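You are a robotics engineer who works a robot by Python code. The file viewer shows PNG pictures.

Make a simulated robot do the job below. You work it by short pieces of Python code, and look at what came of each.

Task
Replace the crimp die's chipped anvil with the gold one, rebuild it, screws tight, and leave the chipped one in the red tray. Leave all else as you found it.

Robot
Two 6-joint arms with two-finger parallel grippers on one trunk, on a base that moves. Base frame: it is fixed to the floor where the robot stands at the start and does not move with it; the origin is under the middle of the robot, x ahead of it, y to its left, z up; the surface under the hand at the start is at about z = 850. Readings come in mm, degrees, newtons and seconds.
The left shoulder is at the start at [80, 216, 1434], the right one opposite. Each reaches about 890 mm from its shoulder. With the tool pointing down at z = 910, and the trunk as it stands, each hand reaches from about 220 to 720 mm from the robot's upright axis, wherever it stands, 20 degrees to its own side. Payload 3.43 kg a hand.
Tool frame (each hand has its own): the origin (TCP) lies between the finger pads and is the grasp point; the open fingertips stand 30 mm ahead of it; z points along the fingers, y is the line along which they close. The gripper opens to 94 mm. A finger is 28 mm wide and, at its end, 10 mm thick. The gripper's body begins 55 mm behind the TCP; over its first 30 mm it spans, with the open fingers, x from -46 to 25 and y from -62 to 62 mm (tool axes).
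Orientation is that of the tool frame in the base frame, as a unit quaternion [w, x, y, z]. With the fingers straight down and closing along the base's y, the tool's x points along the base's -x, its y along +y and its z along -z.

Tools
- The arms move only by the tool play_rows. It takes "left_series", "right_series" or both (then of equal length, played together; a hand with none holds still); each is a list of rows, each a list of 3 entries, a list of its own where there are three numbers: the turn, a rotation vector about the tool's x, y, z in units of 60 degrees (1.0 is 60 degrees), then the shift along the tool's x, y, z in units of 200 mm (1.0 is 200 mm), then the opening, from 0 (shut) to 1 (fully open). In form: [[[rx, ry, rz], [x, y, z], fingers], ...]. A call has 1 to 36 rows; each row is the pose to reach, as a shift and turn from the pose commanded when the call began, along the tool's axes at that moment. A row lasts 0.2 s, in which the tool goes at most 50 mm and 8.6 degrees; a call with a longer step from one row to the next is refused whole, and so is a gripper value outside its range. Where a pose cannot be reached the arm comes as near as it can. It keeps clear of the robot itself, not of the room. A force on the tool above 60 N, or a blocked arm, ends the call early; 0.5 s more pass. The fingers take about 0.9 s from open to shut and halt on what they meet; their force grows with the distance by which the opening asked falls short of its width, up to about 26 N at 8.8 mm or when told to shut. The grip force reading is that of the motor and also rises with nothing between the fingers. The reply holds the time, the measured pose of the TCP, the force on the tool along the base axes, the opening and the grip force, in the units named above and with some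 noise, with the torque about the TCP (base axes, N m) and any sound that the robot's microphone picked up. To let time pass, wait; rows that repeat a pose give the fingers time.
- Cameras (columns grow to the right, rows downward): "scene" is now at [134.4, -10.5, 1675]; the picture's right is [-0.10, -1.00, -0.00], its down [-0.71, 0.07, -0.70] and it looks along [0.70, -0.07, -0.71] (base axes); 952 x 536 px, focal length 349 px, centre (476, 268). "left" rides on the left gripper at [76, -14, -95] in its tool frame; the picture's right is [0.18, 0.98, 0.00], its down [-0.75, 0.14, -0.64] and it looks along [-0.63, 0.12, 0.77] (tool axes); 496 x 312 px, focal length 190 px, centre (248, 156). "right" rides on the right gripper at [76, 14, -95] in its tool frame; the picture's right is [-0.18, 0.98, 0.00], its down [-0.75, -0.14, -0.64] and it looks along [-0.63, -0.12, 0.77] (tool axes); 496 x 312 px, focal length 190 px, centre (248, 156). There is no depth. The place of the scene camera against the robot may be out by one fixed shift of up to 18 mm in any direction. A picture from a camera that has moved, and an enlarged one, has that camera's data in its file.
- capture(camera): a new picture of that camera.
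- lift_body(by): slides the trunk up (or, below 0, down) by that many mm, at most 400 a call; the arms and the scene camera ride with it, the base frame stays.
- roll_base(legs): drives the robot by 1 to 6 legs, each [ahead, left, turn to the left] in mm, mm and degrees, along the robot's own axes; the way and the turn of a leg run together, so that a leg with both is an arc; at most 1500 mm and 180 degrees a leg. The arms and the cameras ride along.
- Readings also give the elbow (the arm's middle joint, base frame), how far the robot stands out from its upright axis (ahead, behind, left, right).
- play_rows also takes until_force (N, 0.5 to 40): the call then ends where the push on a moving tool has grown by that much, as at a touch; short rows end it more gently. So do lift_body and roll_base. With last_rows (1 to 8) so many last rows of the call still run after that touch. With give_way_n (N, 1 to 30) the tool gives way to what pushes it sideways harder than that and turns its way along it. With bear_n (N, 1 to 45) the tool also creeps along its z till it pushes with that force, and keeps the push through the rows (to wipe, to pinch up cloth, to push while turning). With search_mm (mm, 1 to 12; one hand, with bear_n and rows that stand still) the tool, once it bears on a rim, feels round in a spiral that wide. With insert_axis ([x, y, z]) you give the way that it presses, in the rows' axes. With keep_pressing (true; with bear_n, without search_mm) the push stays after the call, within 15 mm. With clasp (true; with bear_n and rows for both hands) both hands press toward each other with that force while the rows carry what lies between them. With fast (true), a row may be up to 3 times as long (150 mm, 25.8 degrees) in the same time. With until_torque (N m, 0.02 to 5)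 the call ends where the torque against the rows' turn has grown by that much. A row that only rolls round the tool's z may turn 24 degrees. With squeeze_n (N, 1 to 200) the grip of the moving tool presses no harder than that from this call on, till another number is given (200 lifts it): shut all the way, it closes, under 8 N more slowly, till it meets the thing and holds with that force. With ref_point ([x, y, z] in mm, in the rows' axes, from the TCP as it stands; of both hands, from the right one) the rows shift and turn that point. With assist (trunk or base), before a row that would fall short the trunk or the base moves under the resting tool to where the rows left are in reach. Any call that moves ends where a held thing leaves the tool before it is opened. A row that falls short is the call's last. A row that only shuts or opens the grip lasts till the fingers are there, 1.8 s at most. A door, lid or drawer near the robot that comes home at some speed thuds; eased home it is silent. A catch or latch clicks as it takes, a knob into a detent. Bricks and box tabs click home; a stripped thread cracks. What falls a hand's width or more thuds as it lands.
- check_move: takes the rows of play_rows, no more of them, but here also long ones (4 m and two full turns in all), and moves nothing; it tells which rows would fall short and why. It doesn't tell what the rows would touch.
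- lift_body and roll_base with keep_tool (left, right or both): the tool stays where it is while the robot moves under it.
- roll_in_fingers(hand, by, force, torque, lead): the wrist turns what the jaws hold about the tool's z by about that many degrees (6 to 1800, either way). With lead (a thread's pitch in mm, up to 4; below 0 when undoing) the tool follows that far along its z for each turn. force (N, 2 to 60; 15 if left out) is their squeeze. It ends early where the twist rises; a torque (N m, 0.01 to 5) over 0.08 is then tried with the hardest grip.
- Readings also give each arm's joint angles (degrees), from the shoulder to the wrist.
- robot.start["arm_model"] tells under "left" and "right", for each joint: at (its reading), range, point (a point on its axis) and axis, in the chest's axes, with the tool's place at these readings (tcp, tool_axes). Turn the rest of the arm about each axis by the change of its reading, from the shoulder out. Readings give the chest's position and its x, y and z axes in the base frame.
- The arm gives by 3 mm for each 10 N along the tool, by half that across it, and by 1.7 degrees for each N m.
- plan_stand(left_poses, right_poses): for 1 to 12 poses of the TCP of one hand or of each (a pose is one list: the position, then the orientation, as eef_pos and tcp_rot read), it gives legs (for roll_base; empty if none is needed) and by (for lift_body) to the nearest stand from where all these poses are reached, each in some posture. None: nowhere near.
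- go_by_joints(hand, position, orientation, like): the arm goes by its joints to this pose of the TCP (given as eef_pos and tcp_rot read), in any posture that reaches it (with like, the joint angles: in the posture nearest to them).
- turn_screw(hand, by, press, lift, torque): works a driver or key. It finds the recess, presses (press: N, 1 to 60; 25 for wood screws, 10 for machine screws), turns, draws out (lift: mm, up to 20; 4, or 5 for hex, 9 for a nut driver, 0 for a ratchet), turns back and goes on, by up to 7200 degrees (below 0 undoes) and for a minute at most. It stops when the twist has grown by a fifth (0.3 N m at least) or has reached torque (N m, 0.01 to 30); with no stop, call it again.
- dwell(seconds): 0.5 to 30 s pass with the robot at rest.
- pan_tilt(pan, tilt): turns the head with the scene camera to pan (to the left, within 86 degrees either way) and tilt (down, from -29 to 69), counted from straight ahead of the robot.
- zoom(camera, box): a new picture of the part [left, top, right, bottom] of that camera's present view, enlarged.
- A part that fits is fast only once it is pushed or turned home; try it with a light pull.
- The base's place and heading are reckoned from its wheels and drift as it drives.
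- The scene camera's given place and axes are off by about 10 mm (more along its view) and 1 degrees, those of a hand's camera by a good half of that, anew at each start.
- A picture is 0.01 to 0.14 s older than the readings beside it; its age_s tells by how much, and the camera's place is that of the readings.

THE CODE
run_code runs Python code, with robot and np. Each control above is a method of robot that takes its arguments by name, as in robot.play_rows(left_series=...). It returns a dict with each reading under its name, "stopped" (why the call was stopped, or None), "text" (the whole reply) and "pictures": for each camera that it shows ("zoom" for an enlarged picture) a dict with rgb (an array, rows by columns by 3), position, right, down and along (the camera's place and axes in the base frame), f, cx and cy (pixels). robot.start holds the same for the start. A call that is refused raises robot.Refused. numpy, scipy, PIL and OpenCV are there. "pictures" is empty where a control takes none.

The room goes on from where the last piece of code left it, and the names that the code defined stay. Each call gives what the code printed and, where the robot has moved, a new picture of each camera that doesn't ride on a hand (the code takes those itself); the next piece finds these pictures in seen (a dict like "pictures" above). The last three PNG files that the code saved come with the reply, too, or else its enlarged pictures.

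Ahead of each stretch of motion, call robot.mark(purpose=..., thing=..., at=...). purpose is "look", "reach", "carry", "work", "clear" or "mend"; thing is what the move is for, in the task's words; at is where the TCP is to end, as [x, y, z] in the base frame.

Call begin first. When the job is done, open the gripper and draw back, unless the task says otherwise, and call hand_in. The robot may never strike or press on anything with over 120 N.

Request:
begin()

```text
The code runs in /workdir/runs/start0.
time_s: 0.0
left_eef_pos: [461.0, 6.0, 988.7]
left_tcp_rot: [0.0, 0.0, 1.0, 0.0]
left_contact_force: [0.6, -0.4, 0.0]
left_moment: [-0.02, 0.02, -0.03]
left_grip_width: 94.1
left_gripper_force: 0.1
left_joint angles: [-28.9, 15.3, 0.0, 99.7, 0.0, -115.0, 28.9]
left_elbow: [193.8, 149.2, 1095.2]
right_eef_pos: [459.5, -479.0, 987.9]
right_tcp_rot: [0.0, 0.0, 1.0, 0.001]
right_contact_force: [-0.6, 0.1, 0.2]
right_moment: [-0.01, -0.01, -0.01]
right_grip_width: 94.0
right_gripper_force: 0.0
right_joint angles: [34.6, 19.5, 0.0, 93.6, 0.0, -113.0, -34.6]
right_elbow: [207.6, -307.5, 1103.2]
trunk travel left (down, up): [-765.0, 75.0]
robot x, y, heading: [-2.7, -2.7, 0.1]
stands out: [514.0, 332.0, 310.0, 540.0]
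chest position: [0.5, 0.7, 1433.3]
chest axes: [[1.0, 0.0, -0.0002], [0.0, 1.0, 0.0001], [0.0002, -0.0001, 1.0]]
head pan, tilt: [-5.6, 45.2]
at 0 s; pictures: scene
```

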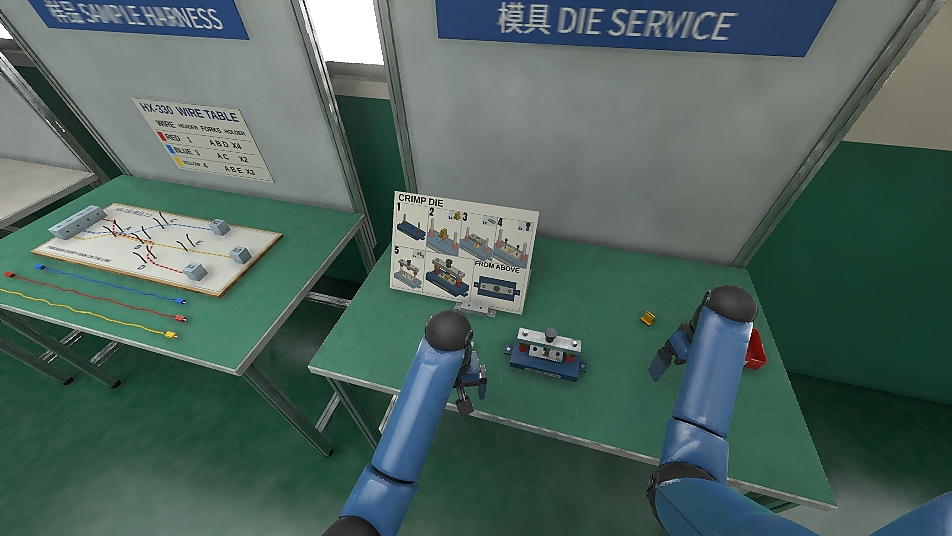

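```python
from PIL import Image
import os
def save(p,name):
    Image.fromarray(np.asarray(p['rgb']).astype(np.uint8)).save(name)
def zoom(cam,box,name):
    r=robot.zoom(camera=cam,box=box)
    p=r['pictures']['zoom']; save(p,name); return p
z1=zoom('scene',[380,180,550,320],'a.png')
z2=zoom('scene',[490,310,600,390],'b.png')
z3=zoom('scene',[600,260,800,400],'c.png')
print({k:v for k,v in z1.items() if k!='rgb'}, z1['rgb'].shape)
print(robot.start.keys()); print(robot.start['arm_model'])
```

```text
{'position': array([ 134.4,  -10.5, 1675. ]), 'right': array([-9.830e-02, -9.952e-01, -1.000e-04]), 'down': array([-0.7057,  0.0698, -0.705 ]), 'along': array([ 0.7016, -0.0692, -0.7092]), 'f': 1334.9, 'cx': 518.1, 'cy': 336.9, 'age_s': 0.039} (536, 952, 3)
dict_keys(['stopped', 'text', 'time_s', 'left_eef_pos', 'left_tcp_rot', 'left_contact_force', 'left_moment', 'left_grip_width', 'left_gripper_force', 'left_joint angles', 'left_elbow', 'right_eef_pos', 'right_tcp_rot', 'right_contact_force', 'right_moment', 'right_grip_width', 'right_gripper_force', 'right_joint angles', 'right_elbow', 'trunk travel left (down, up)', 'robot x, y, heading', 'stands out', 'chest position', 'chest axes', 'head pan, tilt', 'pictures', 'arm_model'])
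{'left': {'at': [-28.87, 15.29, 0.0, 99.71, 0.0, -115.0, 28.87], 'range': [[-107.0, 107.0], [-66.0, 124.0], [0.0, 0.0], [2.0, 147.0], [-164.0, 164.0], [-115.0, 115.0], [-172.0, 172.0]], 'point': [[79.7, 215.8, 102.1], [79.7, 215.8, 0.2], [104.8, 201.9, -104.7], [194.7, 152.3, -339.6], [289.1, 100.3, -330.2], [460.4, 5.8, -238.9], [460.4, 5.8, -308.9]], 'axis': [[-0.0002, 0.0001, 1.0], [-0.4829, -0.8757, 0.0], [0.0, 0.0, 0.0], [-0.4829, -0.8757, 0.0], [-0.7935, 0.4376, -0.4229], [-0.4829, -0.8757, 0.0], [-0.0002, 0.0001, 1.0]], 'slides': [False, False, False, False, False, False, False], 'tcp': [460.5, 5.8, -443.9], 'tool_axes': [[-1.0, 0.0, -0.0002], [0.0, 1.0, -0.0001], [0.0002, -0.0001, -1.0]]}, 'right': {'at': [34.62, 19.47, 0.0, 93.57, 0.0, -113.04, -34.62], 'range': [[-107.0, 107.0], [-66.0, 124.0], [0.0, 0.0], [2.0, 147.0], [-164.0, 164.0], [-115.0, 115.0], [-172.0, 172.0]], 'point': [[79.7, -215.5, 102.1], [79.7, -215.5, 0.2], [109.5, -236.1, -102.3], [207.9, -304.0, -329.1], [296.7, -365.3, -323.4], [460.3, -478.2, -238.8], [460.3, -478.2, -308.8]], 'axis': [[0.0002, -0.0001, -1.0], [-0.5682, -0.8229, 0.0], [0.0, 0.0, 0.0], [-0.5682, -0.8229, 0.0], [0.7572, -0.5228, 0.3916], [-0.5682, -0.8229, 0.0], [0.0002, -0.0002, -1.0]], 'slides': [False, False, False, False, False, False, False], 'tcp': [460.3, -478.3, -443.8], 'tool_axes': [[-1.0, 0.0, -0.0002], [0.0, 1.0, -0.0002], [0.0002, -0.0002, -1.0]]}}
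at 0 s; pictures: a.png, b.png, c.png
```

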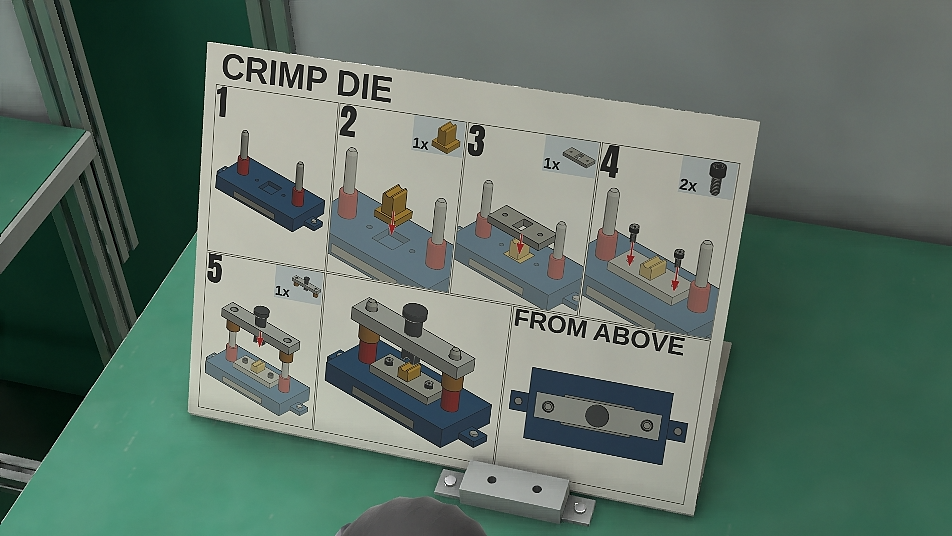

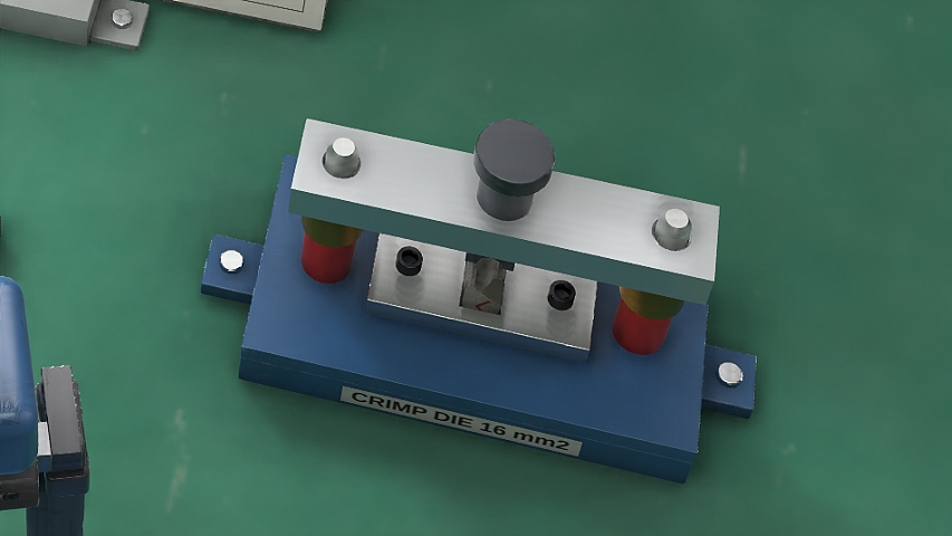

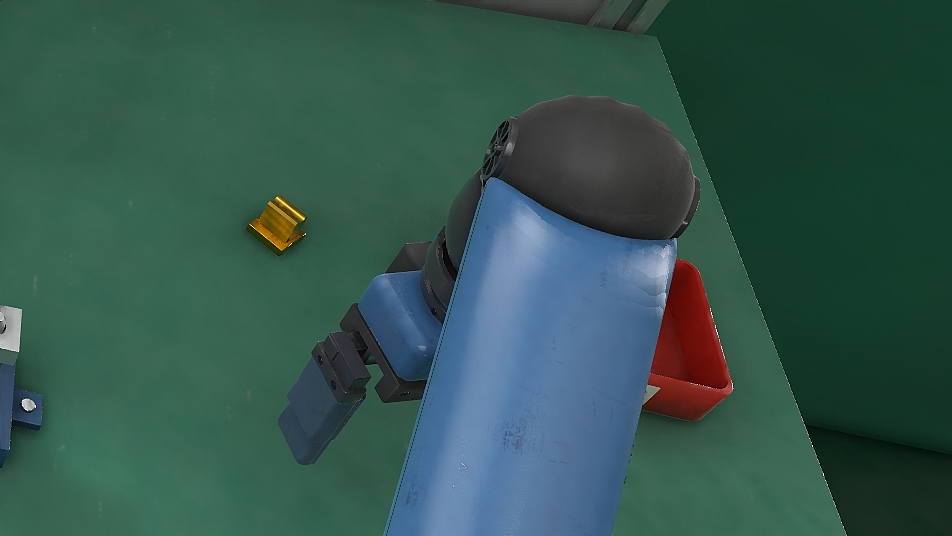

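```python
def cap(cam,name=None,scale=1):
    p=robot.capture(camera=cam)['pictures'][cam]
    if name:
        im=Image.fromarray(np.asarray(p['rgb']).astype(np.uint8))
        if scale!=1: im=im.resize((im.width*scale,im.height*scale),Image.LANCZOS)
        im.save(name)
    return p
L0=cap('left','a.png',2);R0=cap('right','b.png',2)
S0=cap('scene')
z3=zoom('scene',[400,280,540,420],'c.png')
for p in (L0,R0): print({k:v for k,v in p.items() if k!='rgb'})
```

```text
{'position': array([ 384.6,   -8.6, 1084.1]), 'right': array([-1.838e-01,  9.830e-01,  6.000e-04]), 'down': array([0.7545, 0.1407, 0.641 ]), 'along': array([ 0.63  ,  0.1183, -0.7675]), 'f': 189.8, 'cx': 248.0, 'cy': 156.0, 'age_s': 0.05}
{'position': array([ 384.2, -465. , 1083.8]), 'right': array([0.1817, 0.9833, 0.    ]), 'down': array([ 0.7551, -0.1396,  0.6405]), 'along': array([ 0.6299, -0.1164, -0.7679]), 'f': 189.8, 'cx': 248.0, 'cy': 156.0, 'age_s': 0.045}
at 0 s; pictures: a.png, b.png, c.png
```

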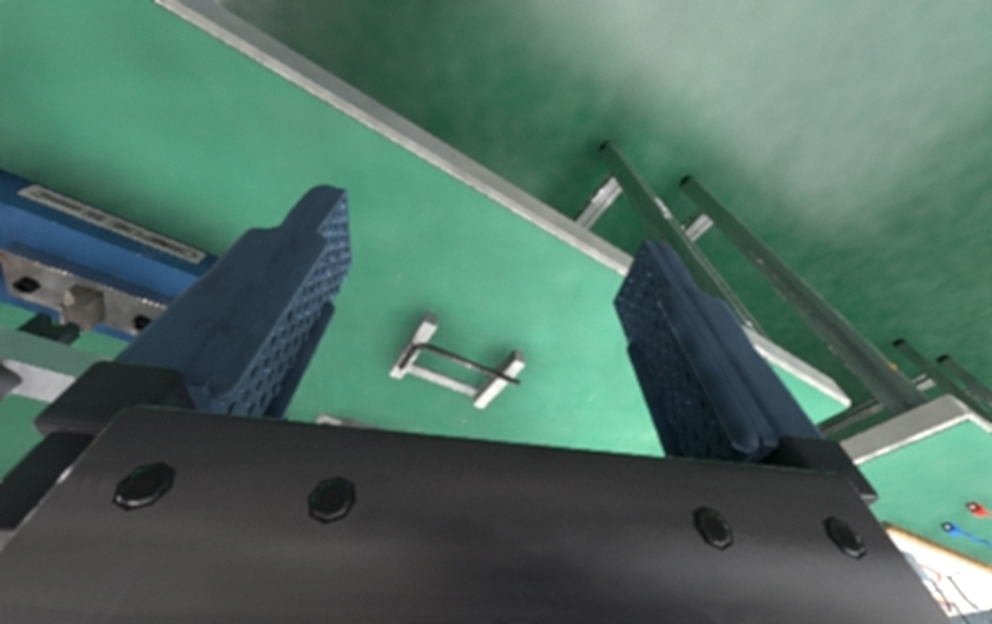

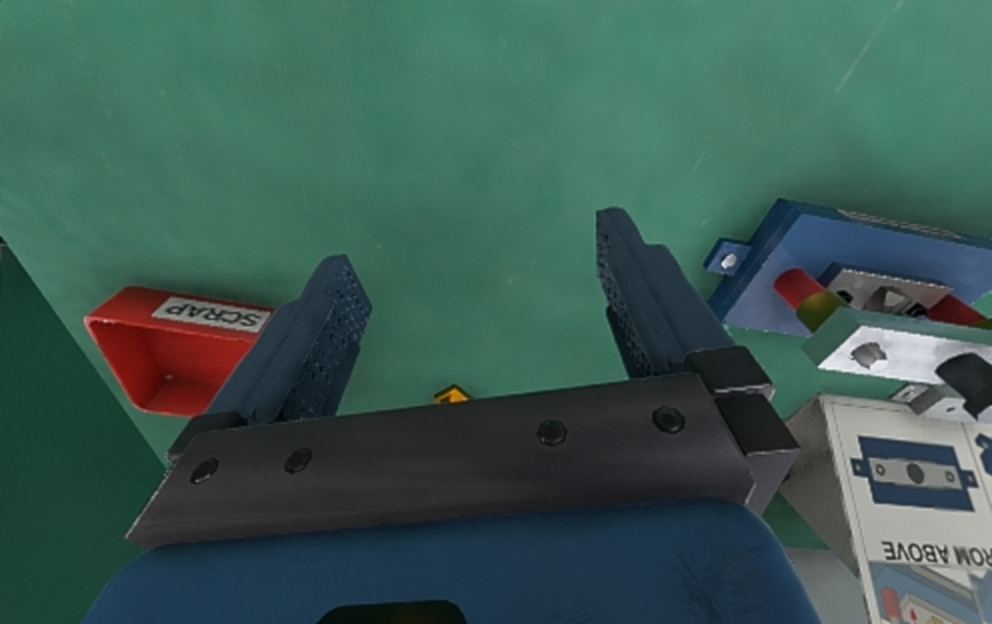

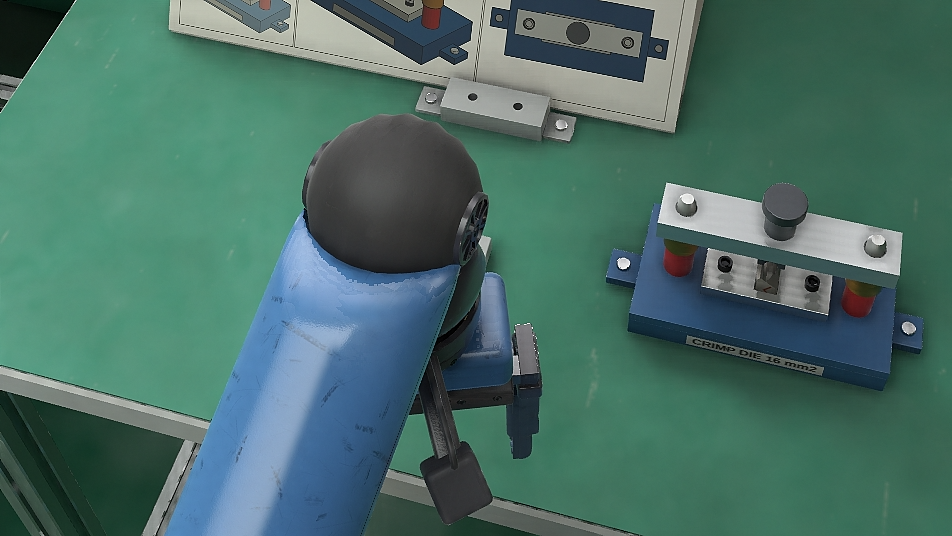

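```python
zk=zoom('left',[185,145,275,215],'a.png')
z4=zoom('scene',[445,290,505,325],'b.png')
z5=zoom('scene',[420,200,540,275],'c.png')
```

```text
at 0 s; pictures: a.png, b.png, c.png
```

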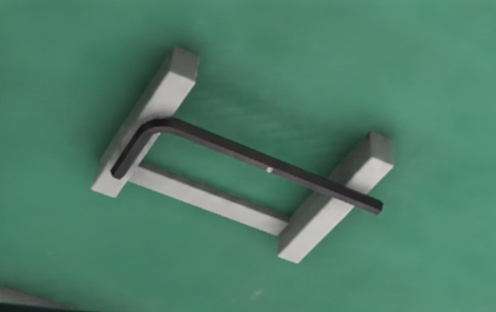

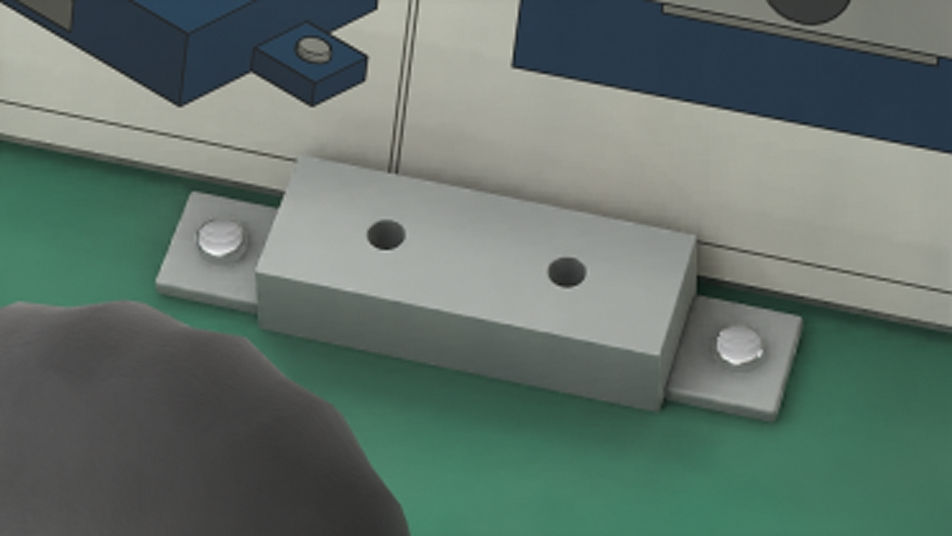

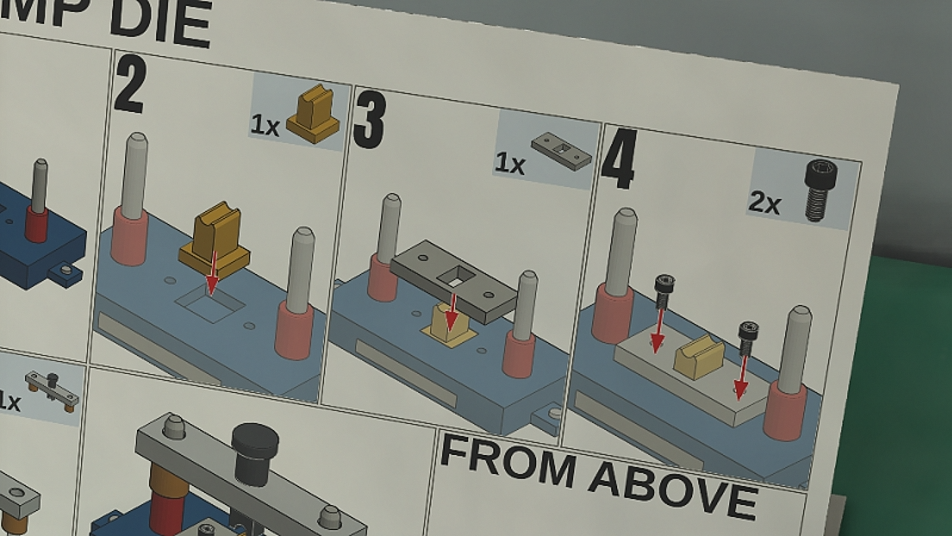

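```python
np.set_printoptions(precision=2,suppress=True,linewidth=150)
def ray(p,u,v):
    d=p['along']+p['right']*(u-p['cx'])/p['f']+p['down']*(v-p['cy'])/p['f']
    return np.array(p['position'],float),d/np.linalg.norm(d)
def onz(p,u,v,z):
    o,d=ray(p,u,v); return o+d*(z-o[2])/d[2]
def proj(p,X):
    d=np.asarray(X,float)-p['position']; w=d@p['along']
    return np.stack([p['cx']+p['f']*(d@p['right'])/w,p['cy']+p['f']*(d@p['down'])/w],-1)
def tri(obs):
    A=np.zeros((3,3));b=np.zeros(3);rs=[]
    for p,u,v in obs:
        o,d=ray(p,u,v);M=np.eye(3)-np.outer(d,d);A+=M;b+=M@o;rs.append((o,M))
    X=np.linalg.solve(A,b); return X,[round(float(np.linalg.norm(M@(X-o))),2) for o,M in rs]
zg=zoom('scene',[625,300,671,334],'a.png')
zr=zoom('right',[340,90,496,215],'b.png')
zl=zoom('left',[0,80,130,205],'c.png')
for n in 'bc':
    im=Image.open(n+'.png'); im.resize((im.width*2,im.height*2),Image.LANCZOS).save(n+'.png')
print(zr['rgb'].shape,zl['rgb'].shape)
for nm,(u,v,z) in dict(fl=(239,378,850),fr=(685,483,850),boltL=(232,259,862),boltR=(731,373,862)).items(): print(nm,onz(z2,u,v,z))
print('gold',onz(S0,648,319,860),'tray',onz(S0,755,369,850))
for nm,(u,v,z) in dict(a=(92,189,865),b=(297,262,865),c=(382,208,870),d=(155,122,870),e=(116,175,870)).items(): print(nm,onz(zk,u,v,z))
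print(onz(z4,386,234,870),onz(z4,567,272,870))
```

```text
(312, 496, 3) (312, 496, 3)
fl [ 582.18 -142.65  850.  ]
fr [ 522.76 -302.2   850.  ]
boltL [ 627.61 -146.62  862.  ]
boltR [ 559.18 -329.    862.  ]
gold [ 686.08 -562.17  860.  ] tray [ 512.4  -773.88  850.  ]
a [651.59 -52.61 865.  ]
b [683.46  33.86 865.  ]
c [636.15  59.99 870.  ]
d [604.84 -29.89 870.  ]
e [635.75 -42.79 870.  ]
[778.84 -53.71 870.  ] [766.23 -87.32 870.  ]
at 0 s; pictures: a.png, b.png, c.png
```

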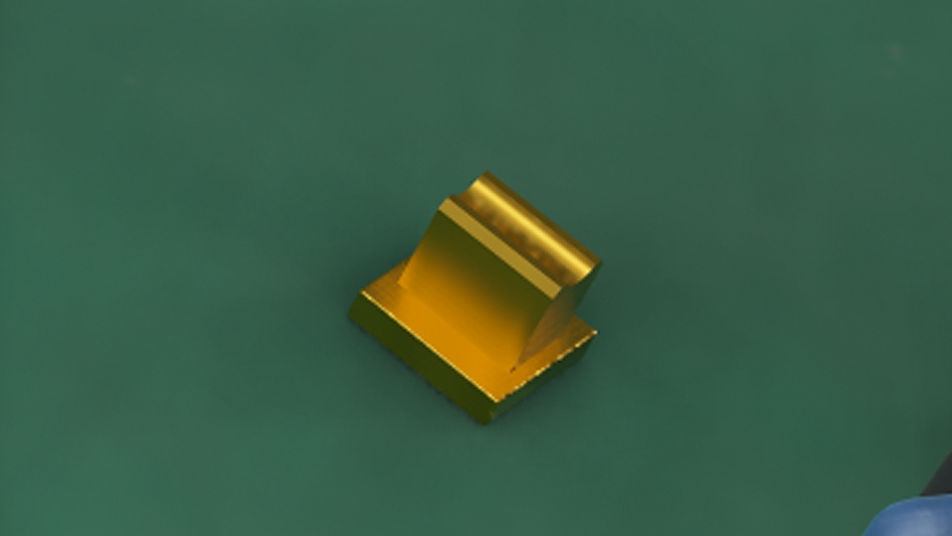

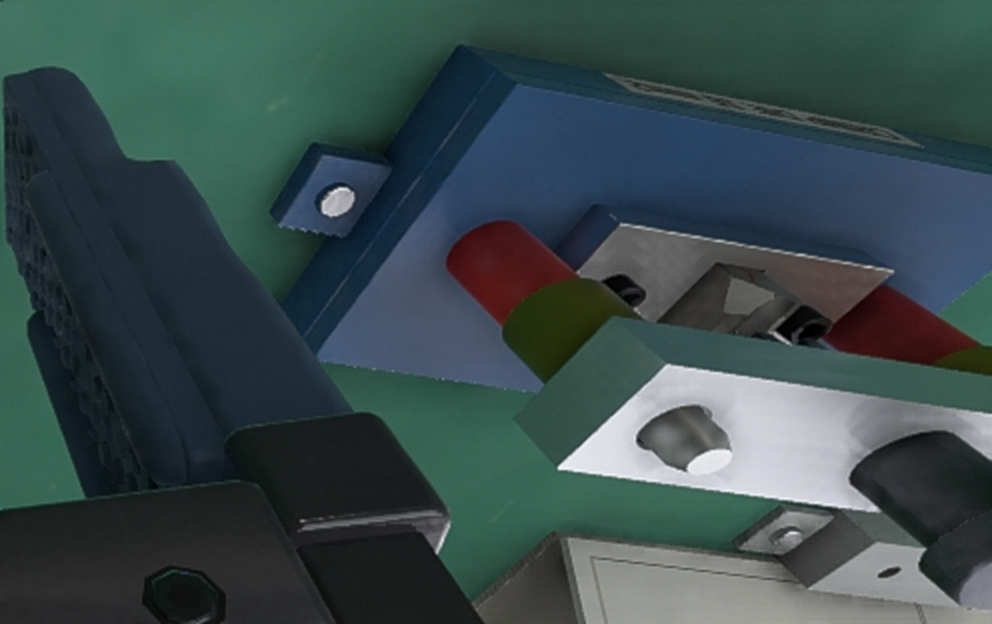

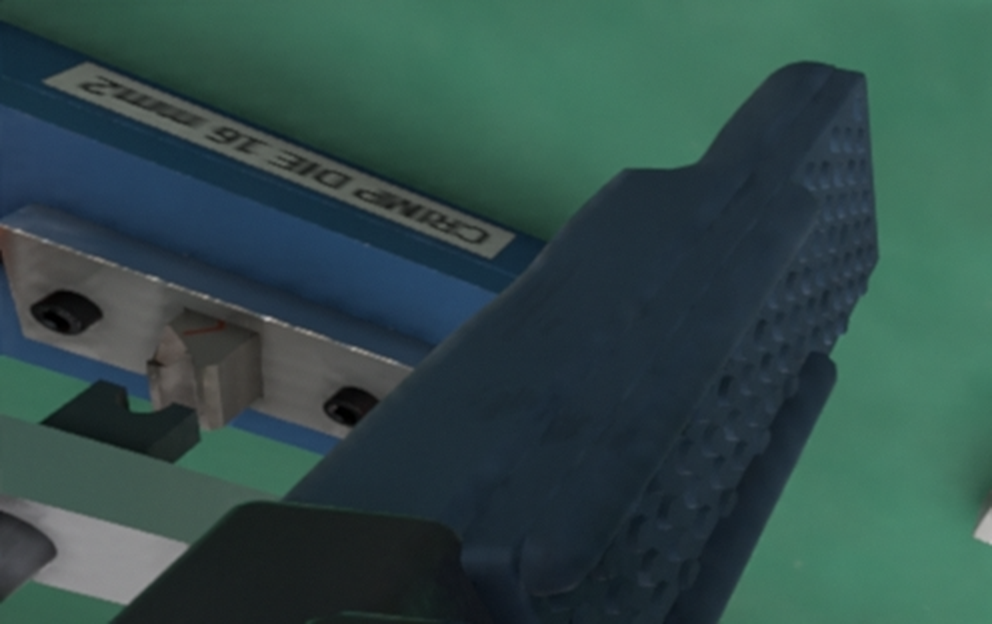

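```python
C={'base_frb':[(z2,685,483),(zr,461/2,44/2)],
'base_frt':[(z2,698,453),(zr,517/2,83/2)],
'boltR':[(z2,731,373),(zr,338/2,202/2)],
'cl_frt':[(z2,589,349),(zr,619/2,223/2),(zl,1,111)],
'cl_frt_hand':[(zr,619/2,223/2),(zl,1,111)],
'cl_flt':[(z2,368,298),(zr,893/2,270/2)],
'top_frt':[(z2,715,281),(zr,667/2,364/2)],
'top_brt':[(z2,720,207),(zr,558/2,467/2)],
'postR':[(z2,677,218),(zr,709/2,461/2)],
'lab_rb':[(z2,579,458),(zl,44,31)],'lab_lt':[(z2,341,386),(zl,246,129.5)],
'scrR':[(z2,562,292),(zl,29,158.5)],'scrL':[(z2,409,258),(zl,172.5,205)],
'stboltR':[(z4,740,343),(zr,789/2,538/2)],'stholeR':[(z4,567,272),(zr,889/2,572/2)]}
for k,o in C.items(): print(k,*tri(o))
z6=zoom('scene',[385,243,475,300],'a.png')
z7=zoom('scene',[520,322,585,368],'b.png')
```

```text
base_frb [ 520.17 -302.22  847.74] [3.32, 3.32]
base_frt [ 520.13 -302.14  871.09] [3.38, 3.38]
boltR [ 558.16 -329.65  857.09] [3.25, 3.25]
cl_frt [ 555.83 -273.4   885.7 ] [6.72, 3.32, 4.64]
cl_frt_hand [ 552.38 -276.96  886.04] [0.58, 0.58]
cl_flt [ 591.05 -191.87  879.59] [3.29, 3.29]
top_frt [ 551.27 -302.89  938.75] [3.46, 3.46]
top_brt [ 581.49 -314.06  938.65] [3.36, 3.36]
postR [ 572.37 -293.16  948.49] [3.42, 3.42]
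lab_rb [ 524.23 -260.85  864.46] [4.77, 4.77]
lab_lt [ 560.63 -178.62  869.29] [3.81, 3.81]
scrR [ 573.47 -262.29  900.3 ] [4.33, 4.33]
scrL [ 596.56 -209.69  896.7 ] [3.75, 3.75]
stboltR [ 757.73 -119.41  850.97] [2.47, 2.47]
stholeR [769.89 -87.16 862.17] [2.11, 2.11]
at 0 s; pictures: a.png, b.png
```

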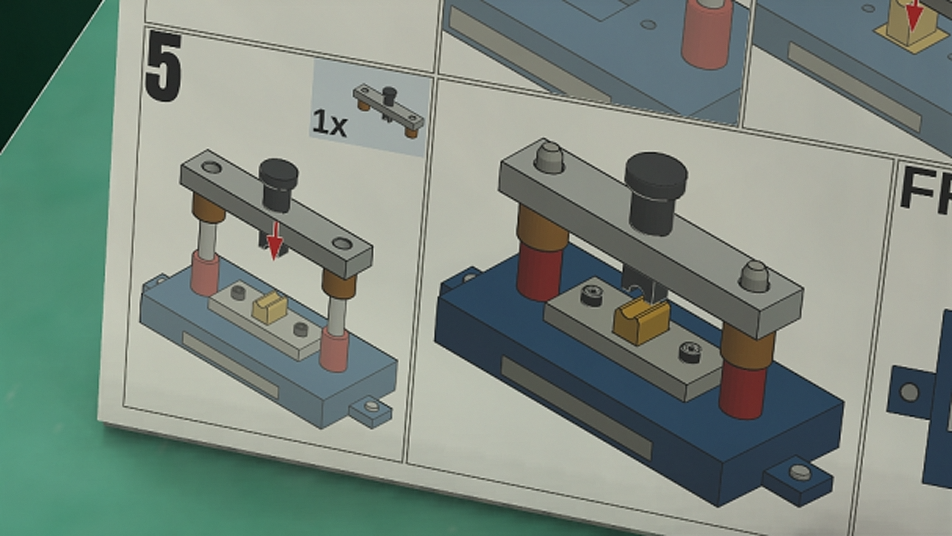

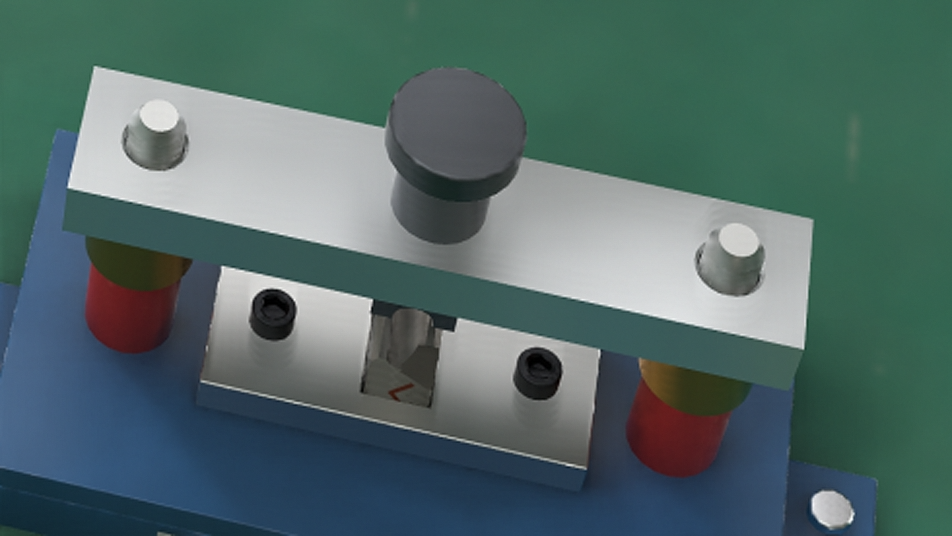

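```python
import cv2
def big(cam,box,k=6):
    """mosaic of enlarged pictures -> one picture with k px per camera px"""
    W,H=(952,536) if cam=='scene' else (496,312)
    l,t,r,b=box; tw,th=W/k,H/k
    out=np.zeros((int((b-t)*k),int((r-l)*k),3),np.uint8)
    base=robot.capture(camera=cam)['pictures'][cam]
    P=dict(base); P['f']=base['f']*k; P['cx']=(base['cx']-l)*k; P['cy']=(base['cy']-t)*k
    acc={q:[np.array(base[q])] for q in ('position','right','down','along')}
    nx=int(np.ceil((r-l)/(tw-2))); ny=int(np.ceil((b-t)/(th-2)))
    for i in range(nx):
        for j in range(ny):
            x0=min(max(l-1+i*(tw-2),0),W-tw); y0=min(max(t-1+j*(th-2),0),H-th)
            z=robot.zoom(camera=cam,box=[x0,y0,x0+tw,y0+th])['pictures']['zoom']
            s=P['f']/z['f']
            M=np.array([[s,0,P['cx']-0.5-s*(z['cx']-0.5)],[0,s,P['cy']-0.5-s*(z['cy']-0.5)]])
            w=cv2.warpAffine(np.asarray(z['rgb']).astype(np.uint8),M,out.shape[1::-1],flags=cv2.INTER_CUBIC,borderMode=cv2.BORDER_REPLICATE)
            m=cv2.warpAffine(np.ones((H,W),np.uint8),M,out.shape[1::-1],flags=cv2.INTER_NEAREST)>0
            out[m]=w[m]
            for q in acc: acc[q].append(np.array(z[q]))
    for q in acc: P[q]=np.mean(acc[q],0)
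    P['sd']=np.std(acc['position'],0); P['rgb']=out; P['cam']=cam
    return P
r=robot.capture(camera='right'); print(r['text']); print(r.keys())
for i in range(4):
    p=robot.capture(camera='right')['pictures']['right']; print(p['position'],p['along'])
z=robot.zoom(camera='right',box=[100.5,100.25,100.5+496/6,100.25+52]); print(z['text']); z=z['pictures']['zoom'];print(z['f'],z['cx'],z['cy'])
F1=big('right',[80,110,210,230]); save(F1,'a.png')
F2=big('right',[270,90,400,210]); save(F2,'b.png'); print(F1['sd'])
F3=big('scene',[630,315,720,395],8); save(F3,'c.png')
```

```text
taken
dict_keys(['stopped', 'text', 'taken', 'pictures'])
[ 384.2 -465.  1083.8] [ 0.63 -0.12 -0.77]
[ 384.2 -465.  1083.8] [ 0.63 -0.12 -0.77]
[ 384.2 -465.  1083.8] [ 0.63 -0.12 -0.77]
[ 384.2 -465.  1083.8] [ 0.63 -0.12 -0.77]
6.00 times; it has an f, cx and cy of its own
1138.3 884.6 334.7
[0. 0. 0.]
at 0 s; pictures: a.png, b.png, c.png
```

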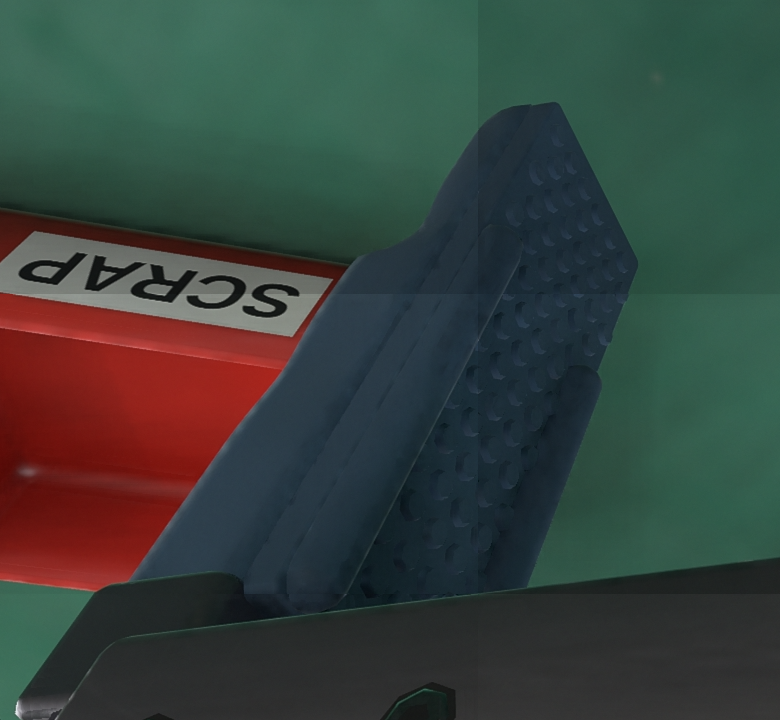

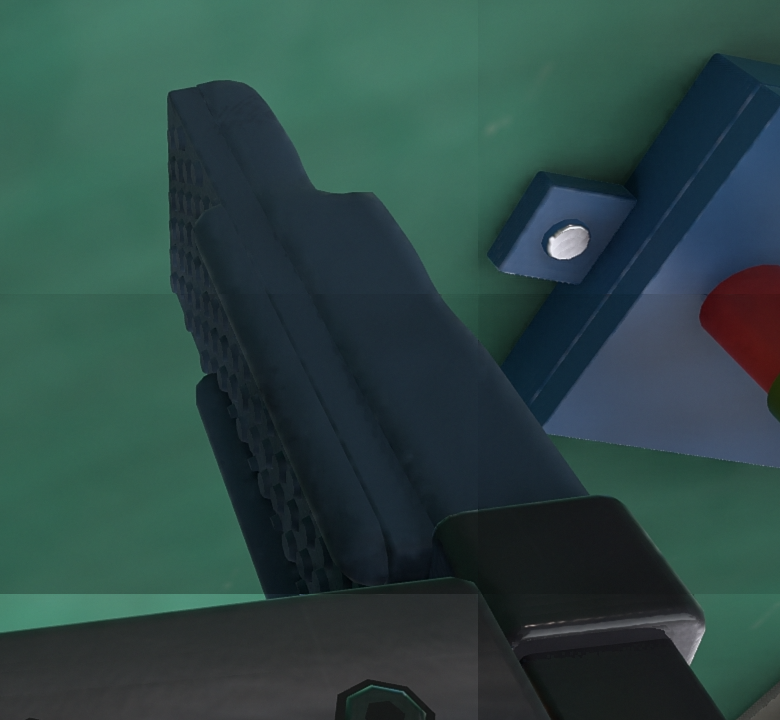

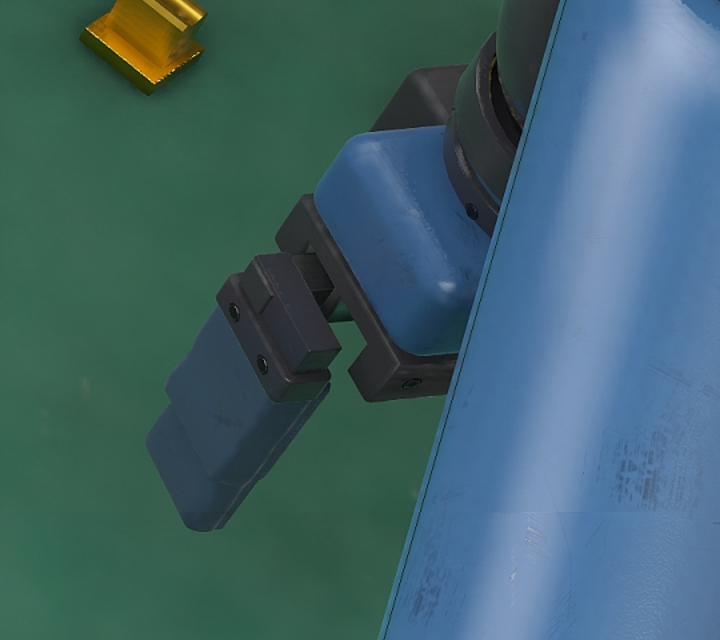

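```python
from scipy.spatial.transform import Rotation as Rot, Slerp
from scipy.optimize import least_squares
def q2R(q): return Rot.from_quat([q[1],q[2],q[3],q[0]]).as_matrix()
def R2q(R):
    q=Rot.from_matrix(R).as_quat(); return [float(q[3]),float(q[0]),float(q[1]),float(q[2])]
st=robot.start
print(st['right_eef_pos'],repr(list(st['right_tcp_rot'])),repr(list(st['left_tcp_rot'])))
def camR(p): return np.stack([p['right'],p['down'],p['along']],1)
for h,p in (('right',R0),('left',L0)):
    Rt=q2R(st[h+'_tcp_rot']);pt=np.array(st[h+'_eef_pos'])
    print(h,Rt.T@(p['position']-pt)); print(np.array2string((Rt.T@camR(p)).T,precision=4))
Rt=q2R(st['right_tcp_rot']);pt=np.array(st['right_eef_pos'])
def tray_(p,u,v):
    o,d=ray(p,u,v); return Rt.T@(o-pt),Rt.T@d
def onp(od,ax,val):
    o,d=od; return o+d*(val-o[ax])/d[ax]
for p,u,v in ((F1,557,102),(F1,638,264),(F2,168,92),(F2,172,288)): print(onp(tray_(p,u,v),2,30))
x0=onp(tray_(F2,168,92),2,30)[0]
for u,v in ((168,92),(197,86),(245,84),(316,190),(372,193),(440,297),(587,494),(205,215),(375,585)): print((u,v),onp(tray_(F2,u,v),0,x0))
for nm,(u,v) in dict(fl=(309,366),fr=(837,505),br=(747,268),bl=(393,243)).items(): print(nm,onz(S0,u,v,850))
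F4=big('left',[100,80,200,180]);F5=big('left',[290,105,390,205])
Image.fromarray(np.hstack([F4['rgb'],F5['rgb']])).save('a.png')
zoom('scene',[280,330,860,536],'b.png');
```

```text
[459.5, -479.0, 987.9] [0.0, 0.0, 1.0, 0.001] [0.0, 0.0, 1.0, 0.0]
right [ 75.3   14.19 -95.87]
[[-0.1817  0.9833  0.002 ]
 [-0.7551 -0.1383 -0.6408]
 [-0.6299 -0.1179  0.7677]]
left [ 76.4 -14.6 -95.4]
[[ 0.1838  0.983  -0.0006]
 [-0.7545  0.1407 -0.641 ]
 [-0.63    0.1183  0.7675]]
[ 10.88 -56.58  30.  ]
[-16.27 -56.73  30.  ]
[11.48 38.05 30.  ]
[-16.84  38.13  30.  ]
(168, 92) [11.48 38.05 30.  ]
(197, 86) [11.48 41.47 30.29]
(245, 84) [11.48 46.61 28.79]
(316, 190) [11.48 47.4   4.05]
(372, 193) [11.48 52.09  1.98]
(440, 297) [ 11.48  51.96 -15.62]
(587, 494) [ 11.48  52.89 -39.61]
(205, 215) [11.48 36.27  2.64]
(375, 585) [ 11.48  36.85 -45.33]
fl [634.83 377.81 850.  ]
fr [ 217.83 -740.81  850.  ]
br [ 861.61 -990.62  850.  ]
bl [1105.91  193.27  850.  ]
at 0 s; pictures: a.png, b.png
```

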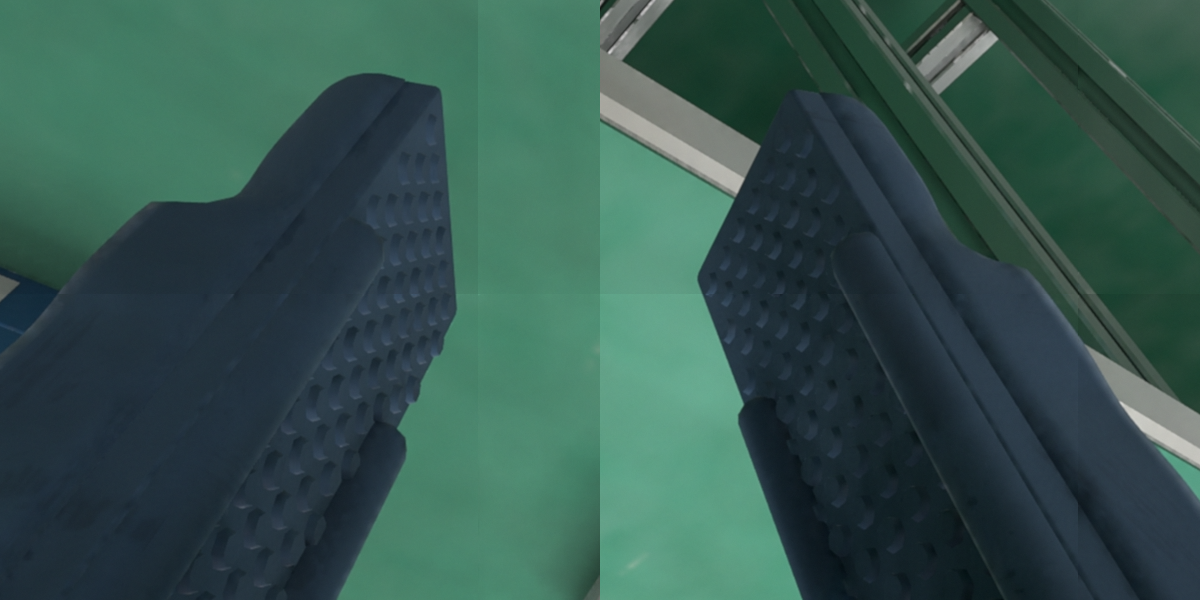

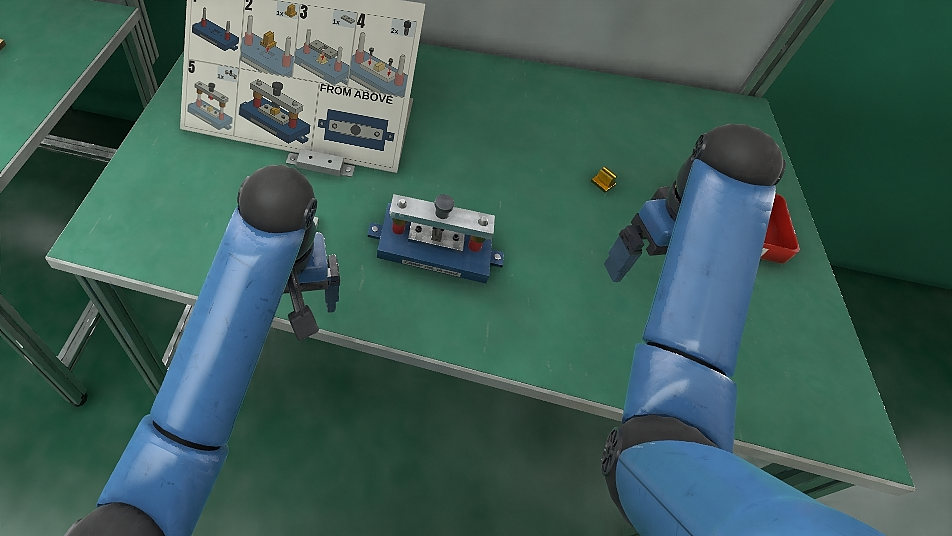

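```python
def orth(M):
    U,_,Vt=np.linalg.svd(M); return U@Vt
NOMR={'right':orth(np.array([[-0.1828,0.9832,0],[-0.7548,-0.1402,-0.6408],[-0.63,-0.1172,0.7677]]).T),
      'left':orth(np.array([[0.1828,0.9832,0],[-0.7548,0.1402,-0.6408],[-0.63,0.1172,0.7677]]).T)}
NOMP={'right':np.array([75.9,14.3,-95.4]),'left':np.array([75.9,-14.3,-95.4])}
CAL={'left':np.zeros(6),'right':np.zeros(6),'scene':np.zeros(6)}  # shift (tool axes), turn deg (tool axes)
def toolof(p,h):
    R=orth(camR(p))@NOMR[h].T; return np.array(p['position'])-R@NOMP[h],R
def pose(h): return toolof(robot.capture(camera=h)['pictures'][h],h)
def cal(p,c=None,frame='base'):
    h=p['cam']; c=CAL[h] if c is None else c; q=dict(p)
    dR=Rot.from_rotvec(np.radians(c[3:])).as_matrix()
    if h=='scene':
        R0_=orth(camR(p)); Rc=R0_@dR; pc=p['position']+R0_@c[:3]
    else:
        t,R=toolof(p,h) if frame=='base' else (np.zeros(3),np.eye(3))
        Rc=R@dR@NOMR[h]; pc=t+R@(NOMP[h]+c[:3])
    q['position']=pc;q['right'],q['down'],q['along']=Rc.T; return q
for p in (L0,zk,zl): p['cam']='left'
for p in (R0,zr): p['cam']='right'
for p in (S0,z2,z4,z7,zg): p['cam']='scene'
FO={'right':[(F1,558,101.5,1,-1),(F1,639,264,-1,-1),(F2,167.5,91,1,1),(F2,171,288,-1,1)],
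    'left':[(F4,440,86,1,-1),(F4,457,310,-1,-1),(F5,191,89,1,1),(F5,97,278,-1,1)]}
def fing_res(h,c,w=14,g=47,zt=30):
    return np.concatenate([proj(cal(p,c,'tool'),[sx*w,sy*g,zt])-[u,v] for p,u,v,sx,sy in FO[h]])
for h in FO:
    s=least_squares(lambda c:np.r_[fing_res(h,c)/1.0,c[:3]/6,c[3:]/0.5],np.zeros(6)); CAL[h]=s.x; print(h,s.x,fing_res(h,s.x))
AM=st['arm_model']; JI=[0,1,3,4,5,6]
def fk(h,q,chest):
    m=AM[h];R=np.eye(3);t=np.zeros(3);pts=[]
    for k,i in enumerate(JI):
        a=np.array(m['axis'][i]);a/=np.linalg.norm(a);p=np.array(m['point'][i]); pts.append(R@p+t+chest)
        Ri=Rot.from_rotvec(a*np.radians(q[k]-m['at'][i])).as_matrix()
        t=t+R@(p-Ri@p);R=R@Ri
    return R@np.array(m['tcp'])+t+chest,R@np.array(m['tool_axes']).T,pts
def ik(h,p,R,chest,q0=None):
    m=AM[h];q0=np.array([m['at'][i] for i in JI]) if q0 is None else np.array(q0,float)
    lo=np.array([m['range'][i][0] for i in JI])-1e-3;hi=np.array([m['range'][i][1] for i in JI])+1e-3
    def f(q):
        a,b,_=fk(h,q,chest); return np.r_[a-p,300*Rot.from_matrix(b@R.T).as_rotvec()]
    s=least_squares(f,np.clip(q0,lo+1,hi-1),bounds=(lo,hi)); return s.x,round(float(np.linalg.norm(s.fun)),1)
def Rz(a): return Rot.from_euler('z',a,degrees=True).as_matrix()
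RD=np.diag([-1.,1,-1])
def down(yaw): return Rz(yaw)@RD
ch=np.array([160,-20,1433.])
for h,nm,p,y in [('left','top',[586,-238,958],-110.5),('left','top',[586,-238,958],69.5),('left','topup',[586,-238,1030],69.5),('left','topset',[702,165,905],69.5),
  ('left','drv',[576,-264,1010],0),('right','key',[620,15,890],69.5),('right','keyup',[620,15,970],69.5),('right','scr',[576,-264,913],69.5),('right','scr up',[576,-264,1000],69.5),
  ('right','stand',[779,-54,897],69.5),('right','gold',[686,-562,893],0),('right','tray',[560,-740,900],0)]:
    print(h,nm,*ik(h,np.array(p),down(y),ch))
```

```text
right [ 2.02  8.79  0.2  -0.   -0.12 -0.04] [-1.72 -2.55  2.33  2.4  -0.1   1.42 -0.23 -1.19]
left [-6.75  3.78 17.21  0.32 -2.07  0.24] [-0.41 -2.71  2.16  3.3   0.97 -2.03 -2.93  2.16]
left top [-51.39  34.42  63.62   0.01 -98.05 -59.11] 0.0
left top [-51.4   34.44  63.59   0.01 -98.04 120.9 ] 0.0
left topup [ -51.4    36.16   73.59    0.01 -109.76  120.9 ] 0.0
left topset [ -3.8   17.41  81.29  -0.01 -98.71  73.3 ] 0.0
left drv [ -53.82   38.14   66.4     0.01 -104.55   53.82] 0.0
right key [-33.39  16.03  80.59   0.02 -96.63 -36.11] 0.0
right keyup [ -33.39   17.59   92.81    0.02 -110.41  -36.11] 0.0
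right scr [   4.84   -2.47  107.82    0.01 -105.37  -74.34] 0.0
right scr up [   4.84   -1.12  119.35    0.01 -115.    -74.33] 24.0
right stand [-18.61  39.25  44.     0.01 -83.26 -50.89] 0.0
right gold [ 36.18  35.16  50.61   0.   -85.78 -36.19] 0.0
right tray [ 57.59  51.05  21.74  -0.   -72.81 -57.59] 0.0
at 0 s; pictures: none, as the robot has not moved
```

```python
for h in FO:
    print(h,[onp(ray(cal(p,np.zeros(6),'tool'),u,v),2,30)[:2] for p,u,v,_,_ in FO[h]])
keys=[k for k in C if k!='cl_frt_hand']
def res(x):
    c={'left':x[0:6],'right':x[6:12],'scene':x[12:18]};w,g=x[18:20];X=x[20:].reshape(-1,3)
    r=[fing_res(h,c[h],w,g) for h in FO]
    r+=[x[0:3]/5,x[3:6]/0.5,x[6:9]/5,x[9:12]/0.5,x[12:15]/12,x[15:18]/1,[(w-14)/0.5,(g-47)/0.5]]
    for k,Xi in zip(keys,X):
        for p,u,v in C[k]: r.append(proj(cal(p,c[p['cam']]),Xi)-[u,v])
    return np.concatenate(r)
x0=np.r_[np.zeros(18),14,47,np.concatenate([tri(C[k])[0] for k in keys])]
s=least_squares(res,x0,loss='soft_l1',f_scale=2);x=s.x
print(x[:18].reshape(3,6),x[18:20],np.abs(s.fun).max())
for k,Xi in zip(keys,x[20:].reshape(-1,3)): print(k,Xi)
CAL.update(left=x[:6],right=x[6:12],scene=x[12:18])
Rc=cal(R0);Sc=cal(S0)
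print('tray rim',tri([(Rc,84/2,320/2),(Sc,600+(734-93)/3.829,260+388/3.829)]),tri([(Rc,133/2,410/2),(Sc,600+(694-93)/3.829,260+263/3.829)]))
print('tray foot',onz(Rc,127/2,286/2,850),onz(Rc,275/2,308/2,850),onz(Rc,212/2,315/2,865))
```

```text
right [array([ 11.87, -55.82]), array([-15.24, -56.02]), array([12.37, 38.19]), array([-15.98,  38.17])]
left [array([ 17.22, -54.8 ]), array([-12.98, -54.57]), array([17.4 , 52.35]), array([-13.  ,  52.13])]
[[-10.24   2.85  14.5   -0.    -0.15   0.11]
 [  1.74   8.52  -1.    -0.24   0.09   0.09]
 [ -2.06   9.23   1.14   0.15  -0.11   0.57]] [13.58 47.33] 7.3988254893451995
base_frb [ 515.24 -292.88  848.15]
base_frt [ 515.03 -293.    871.63]
boltR [ 552.37 -320.59  857.99]
cl_frt [ 555.38 -262.11  881.31]
cl_flt [ 585.28 -184.44  881.66]
top_frt [ 545.03 -294.81  939.85]
top_brt [ 574.5  -306.17  940.05]
postR [ 565.7  -285.49  949.76]
lab_rb [ 528.16 -255.58  851.06]
lab_lt [ 560.85 -170.75  862.29]
scrR [ 576.35 -256.37  888.12]
scrL [ 597.32 -202.46  887.55]
stboltR [ 750.14 -113.63  854.18]
stholeR [762.18 -81.75 865.26]
tray rim (array([ 499.88, -767.89,  884.92]), [0.26, 0.26]) (array([ 588.12, -799.87,  892.95]), [1.4, 1.4])
tray foot [ 497.   -761.11  850.  ] [ 537.44 -663.08  850.  ] [ 524.92 -700.19  865.  ]
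at 0 s; pictures: none, as the robot has not moved
```

```python
def show(r,h=None):
    print('t',r.get('time_s'),'stopped:',r['stopped'])
    for hh in ([h] if h else ['left','right']):
        print(' ',hh,r[hh+'_eef_pos'],'F',r[hh+'_contact_force'],'M',r[hh+'_moment'],'w',r[hh+'_grip_width'],'g',r[hh+'_gripper_force'],'q',r[hh+'_joint angles'])
    print('  chest',r.get('chest position'),'|',r['text'].split('\n')[-1])
robot.mark(purpose='reach',thing='crimp die',at=[619,-6,989])
r=robot.roll_base(legs=[[158,-12,0]]); print(r['text'])
L1=cap('left','a.png',2);R1=cap('right','b.png',2);L1['cam']='left';R1['cam']='right'
print(pose('left'),pose('right'))
```

```text
time_s: 2.3
left_eef_pos: [620.1, -8.0, 989.6]
left_tcp_rot: [0.0, 0.002, 1.0, 0.0]
left_contact_force: [-0.5, 0.2, -0.4]
left_moment: [-0.05, 0.02, 0.0]
left_grip_width: 94.1
left_gripper_force: 0.0
left_joint angles: [-28.9, 15.3, 0.0, 99.7, 0.0, -115.0, 28.9]
left_elbow: [355.5, 140.2, 1096.0]
right_eef_pos: [617.6, -491.5, 989.8]
right_tcp_rot: [-0.001, 0.002, 1.0, 0.0]
right_contact_force: [0.4, -0.5, 0.1]
right_moment: [-0.01, -0.01, 0.03]
right_grip_width: 94.0
right_gripper_force: 0.1
right_joint angles: [34.6, 19.5, 0.0, 93.5, 0.0, -113.0, -34.6]
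right_elbow: [368.6, -316.4, 1104.3]
trunk travel left (down, up): [-765.0, 75.0]
robot x, y, heading: [162.2, -10.0, -0.5]
stands out: [513.0, 352.0, 319.0, 540.0]
chest position: [158.5, -12.2, 1432.9]
chest axes: [[1.0, -0.0031, 0.0007], [0.0031, 1.0, -0.0001], [-0.0007, 0.0001, 1.0]]
head pan, tilt: [-5.6, 45.1]
(array([619.19,  -7.97, 989.91]), array([[-1.,  0.,  0.],
       [ 0.,  1., -0.],
       [-0., -0., -1.]])) (array([ 617.55, -493.31,  990.47]), array([[-1.,  0.,  0.],
       [ 0.,  1.,  0.],
       [-0.,  0., -1.]]))
at 2 s; pictures: scene, a.png, b.png
```

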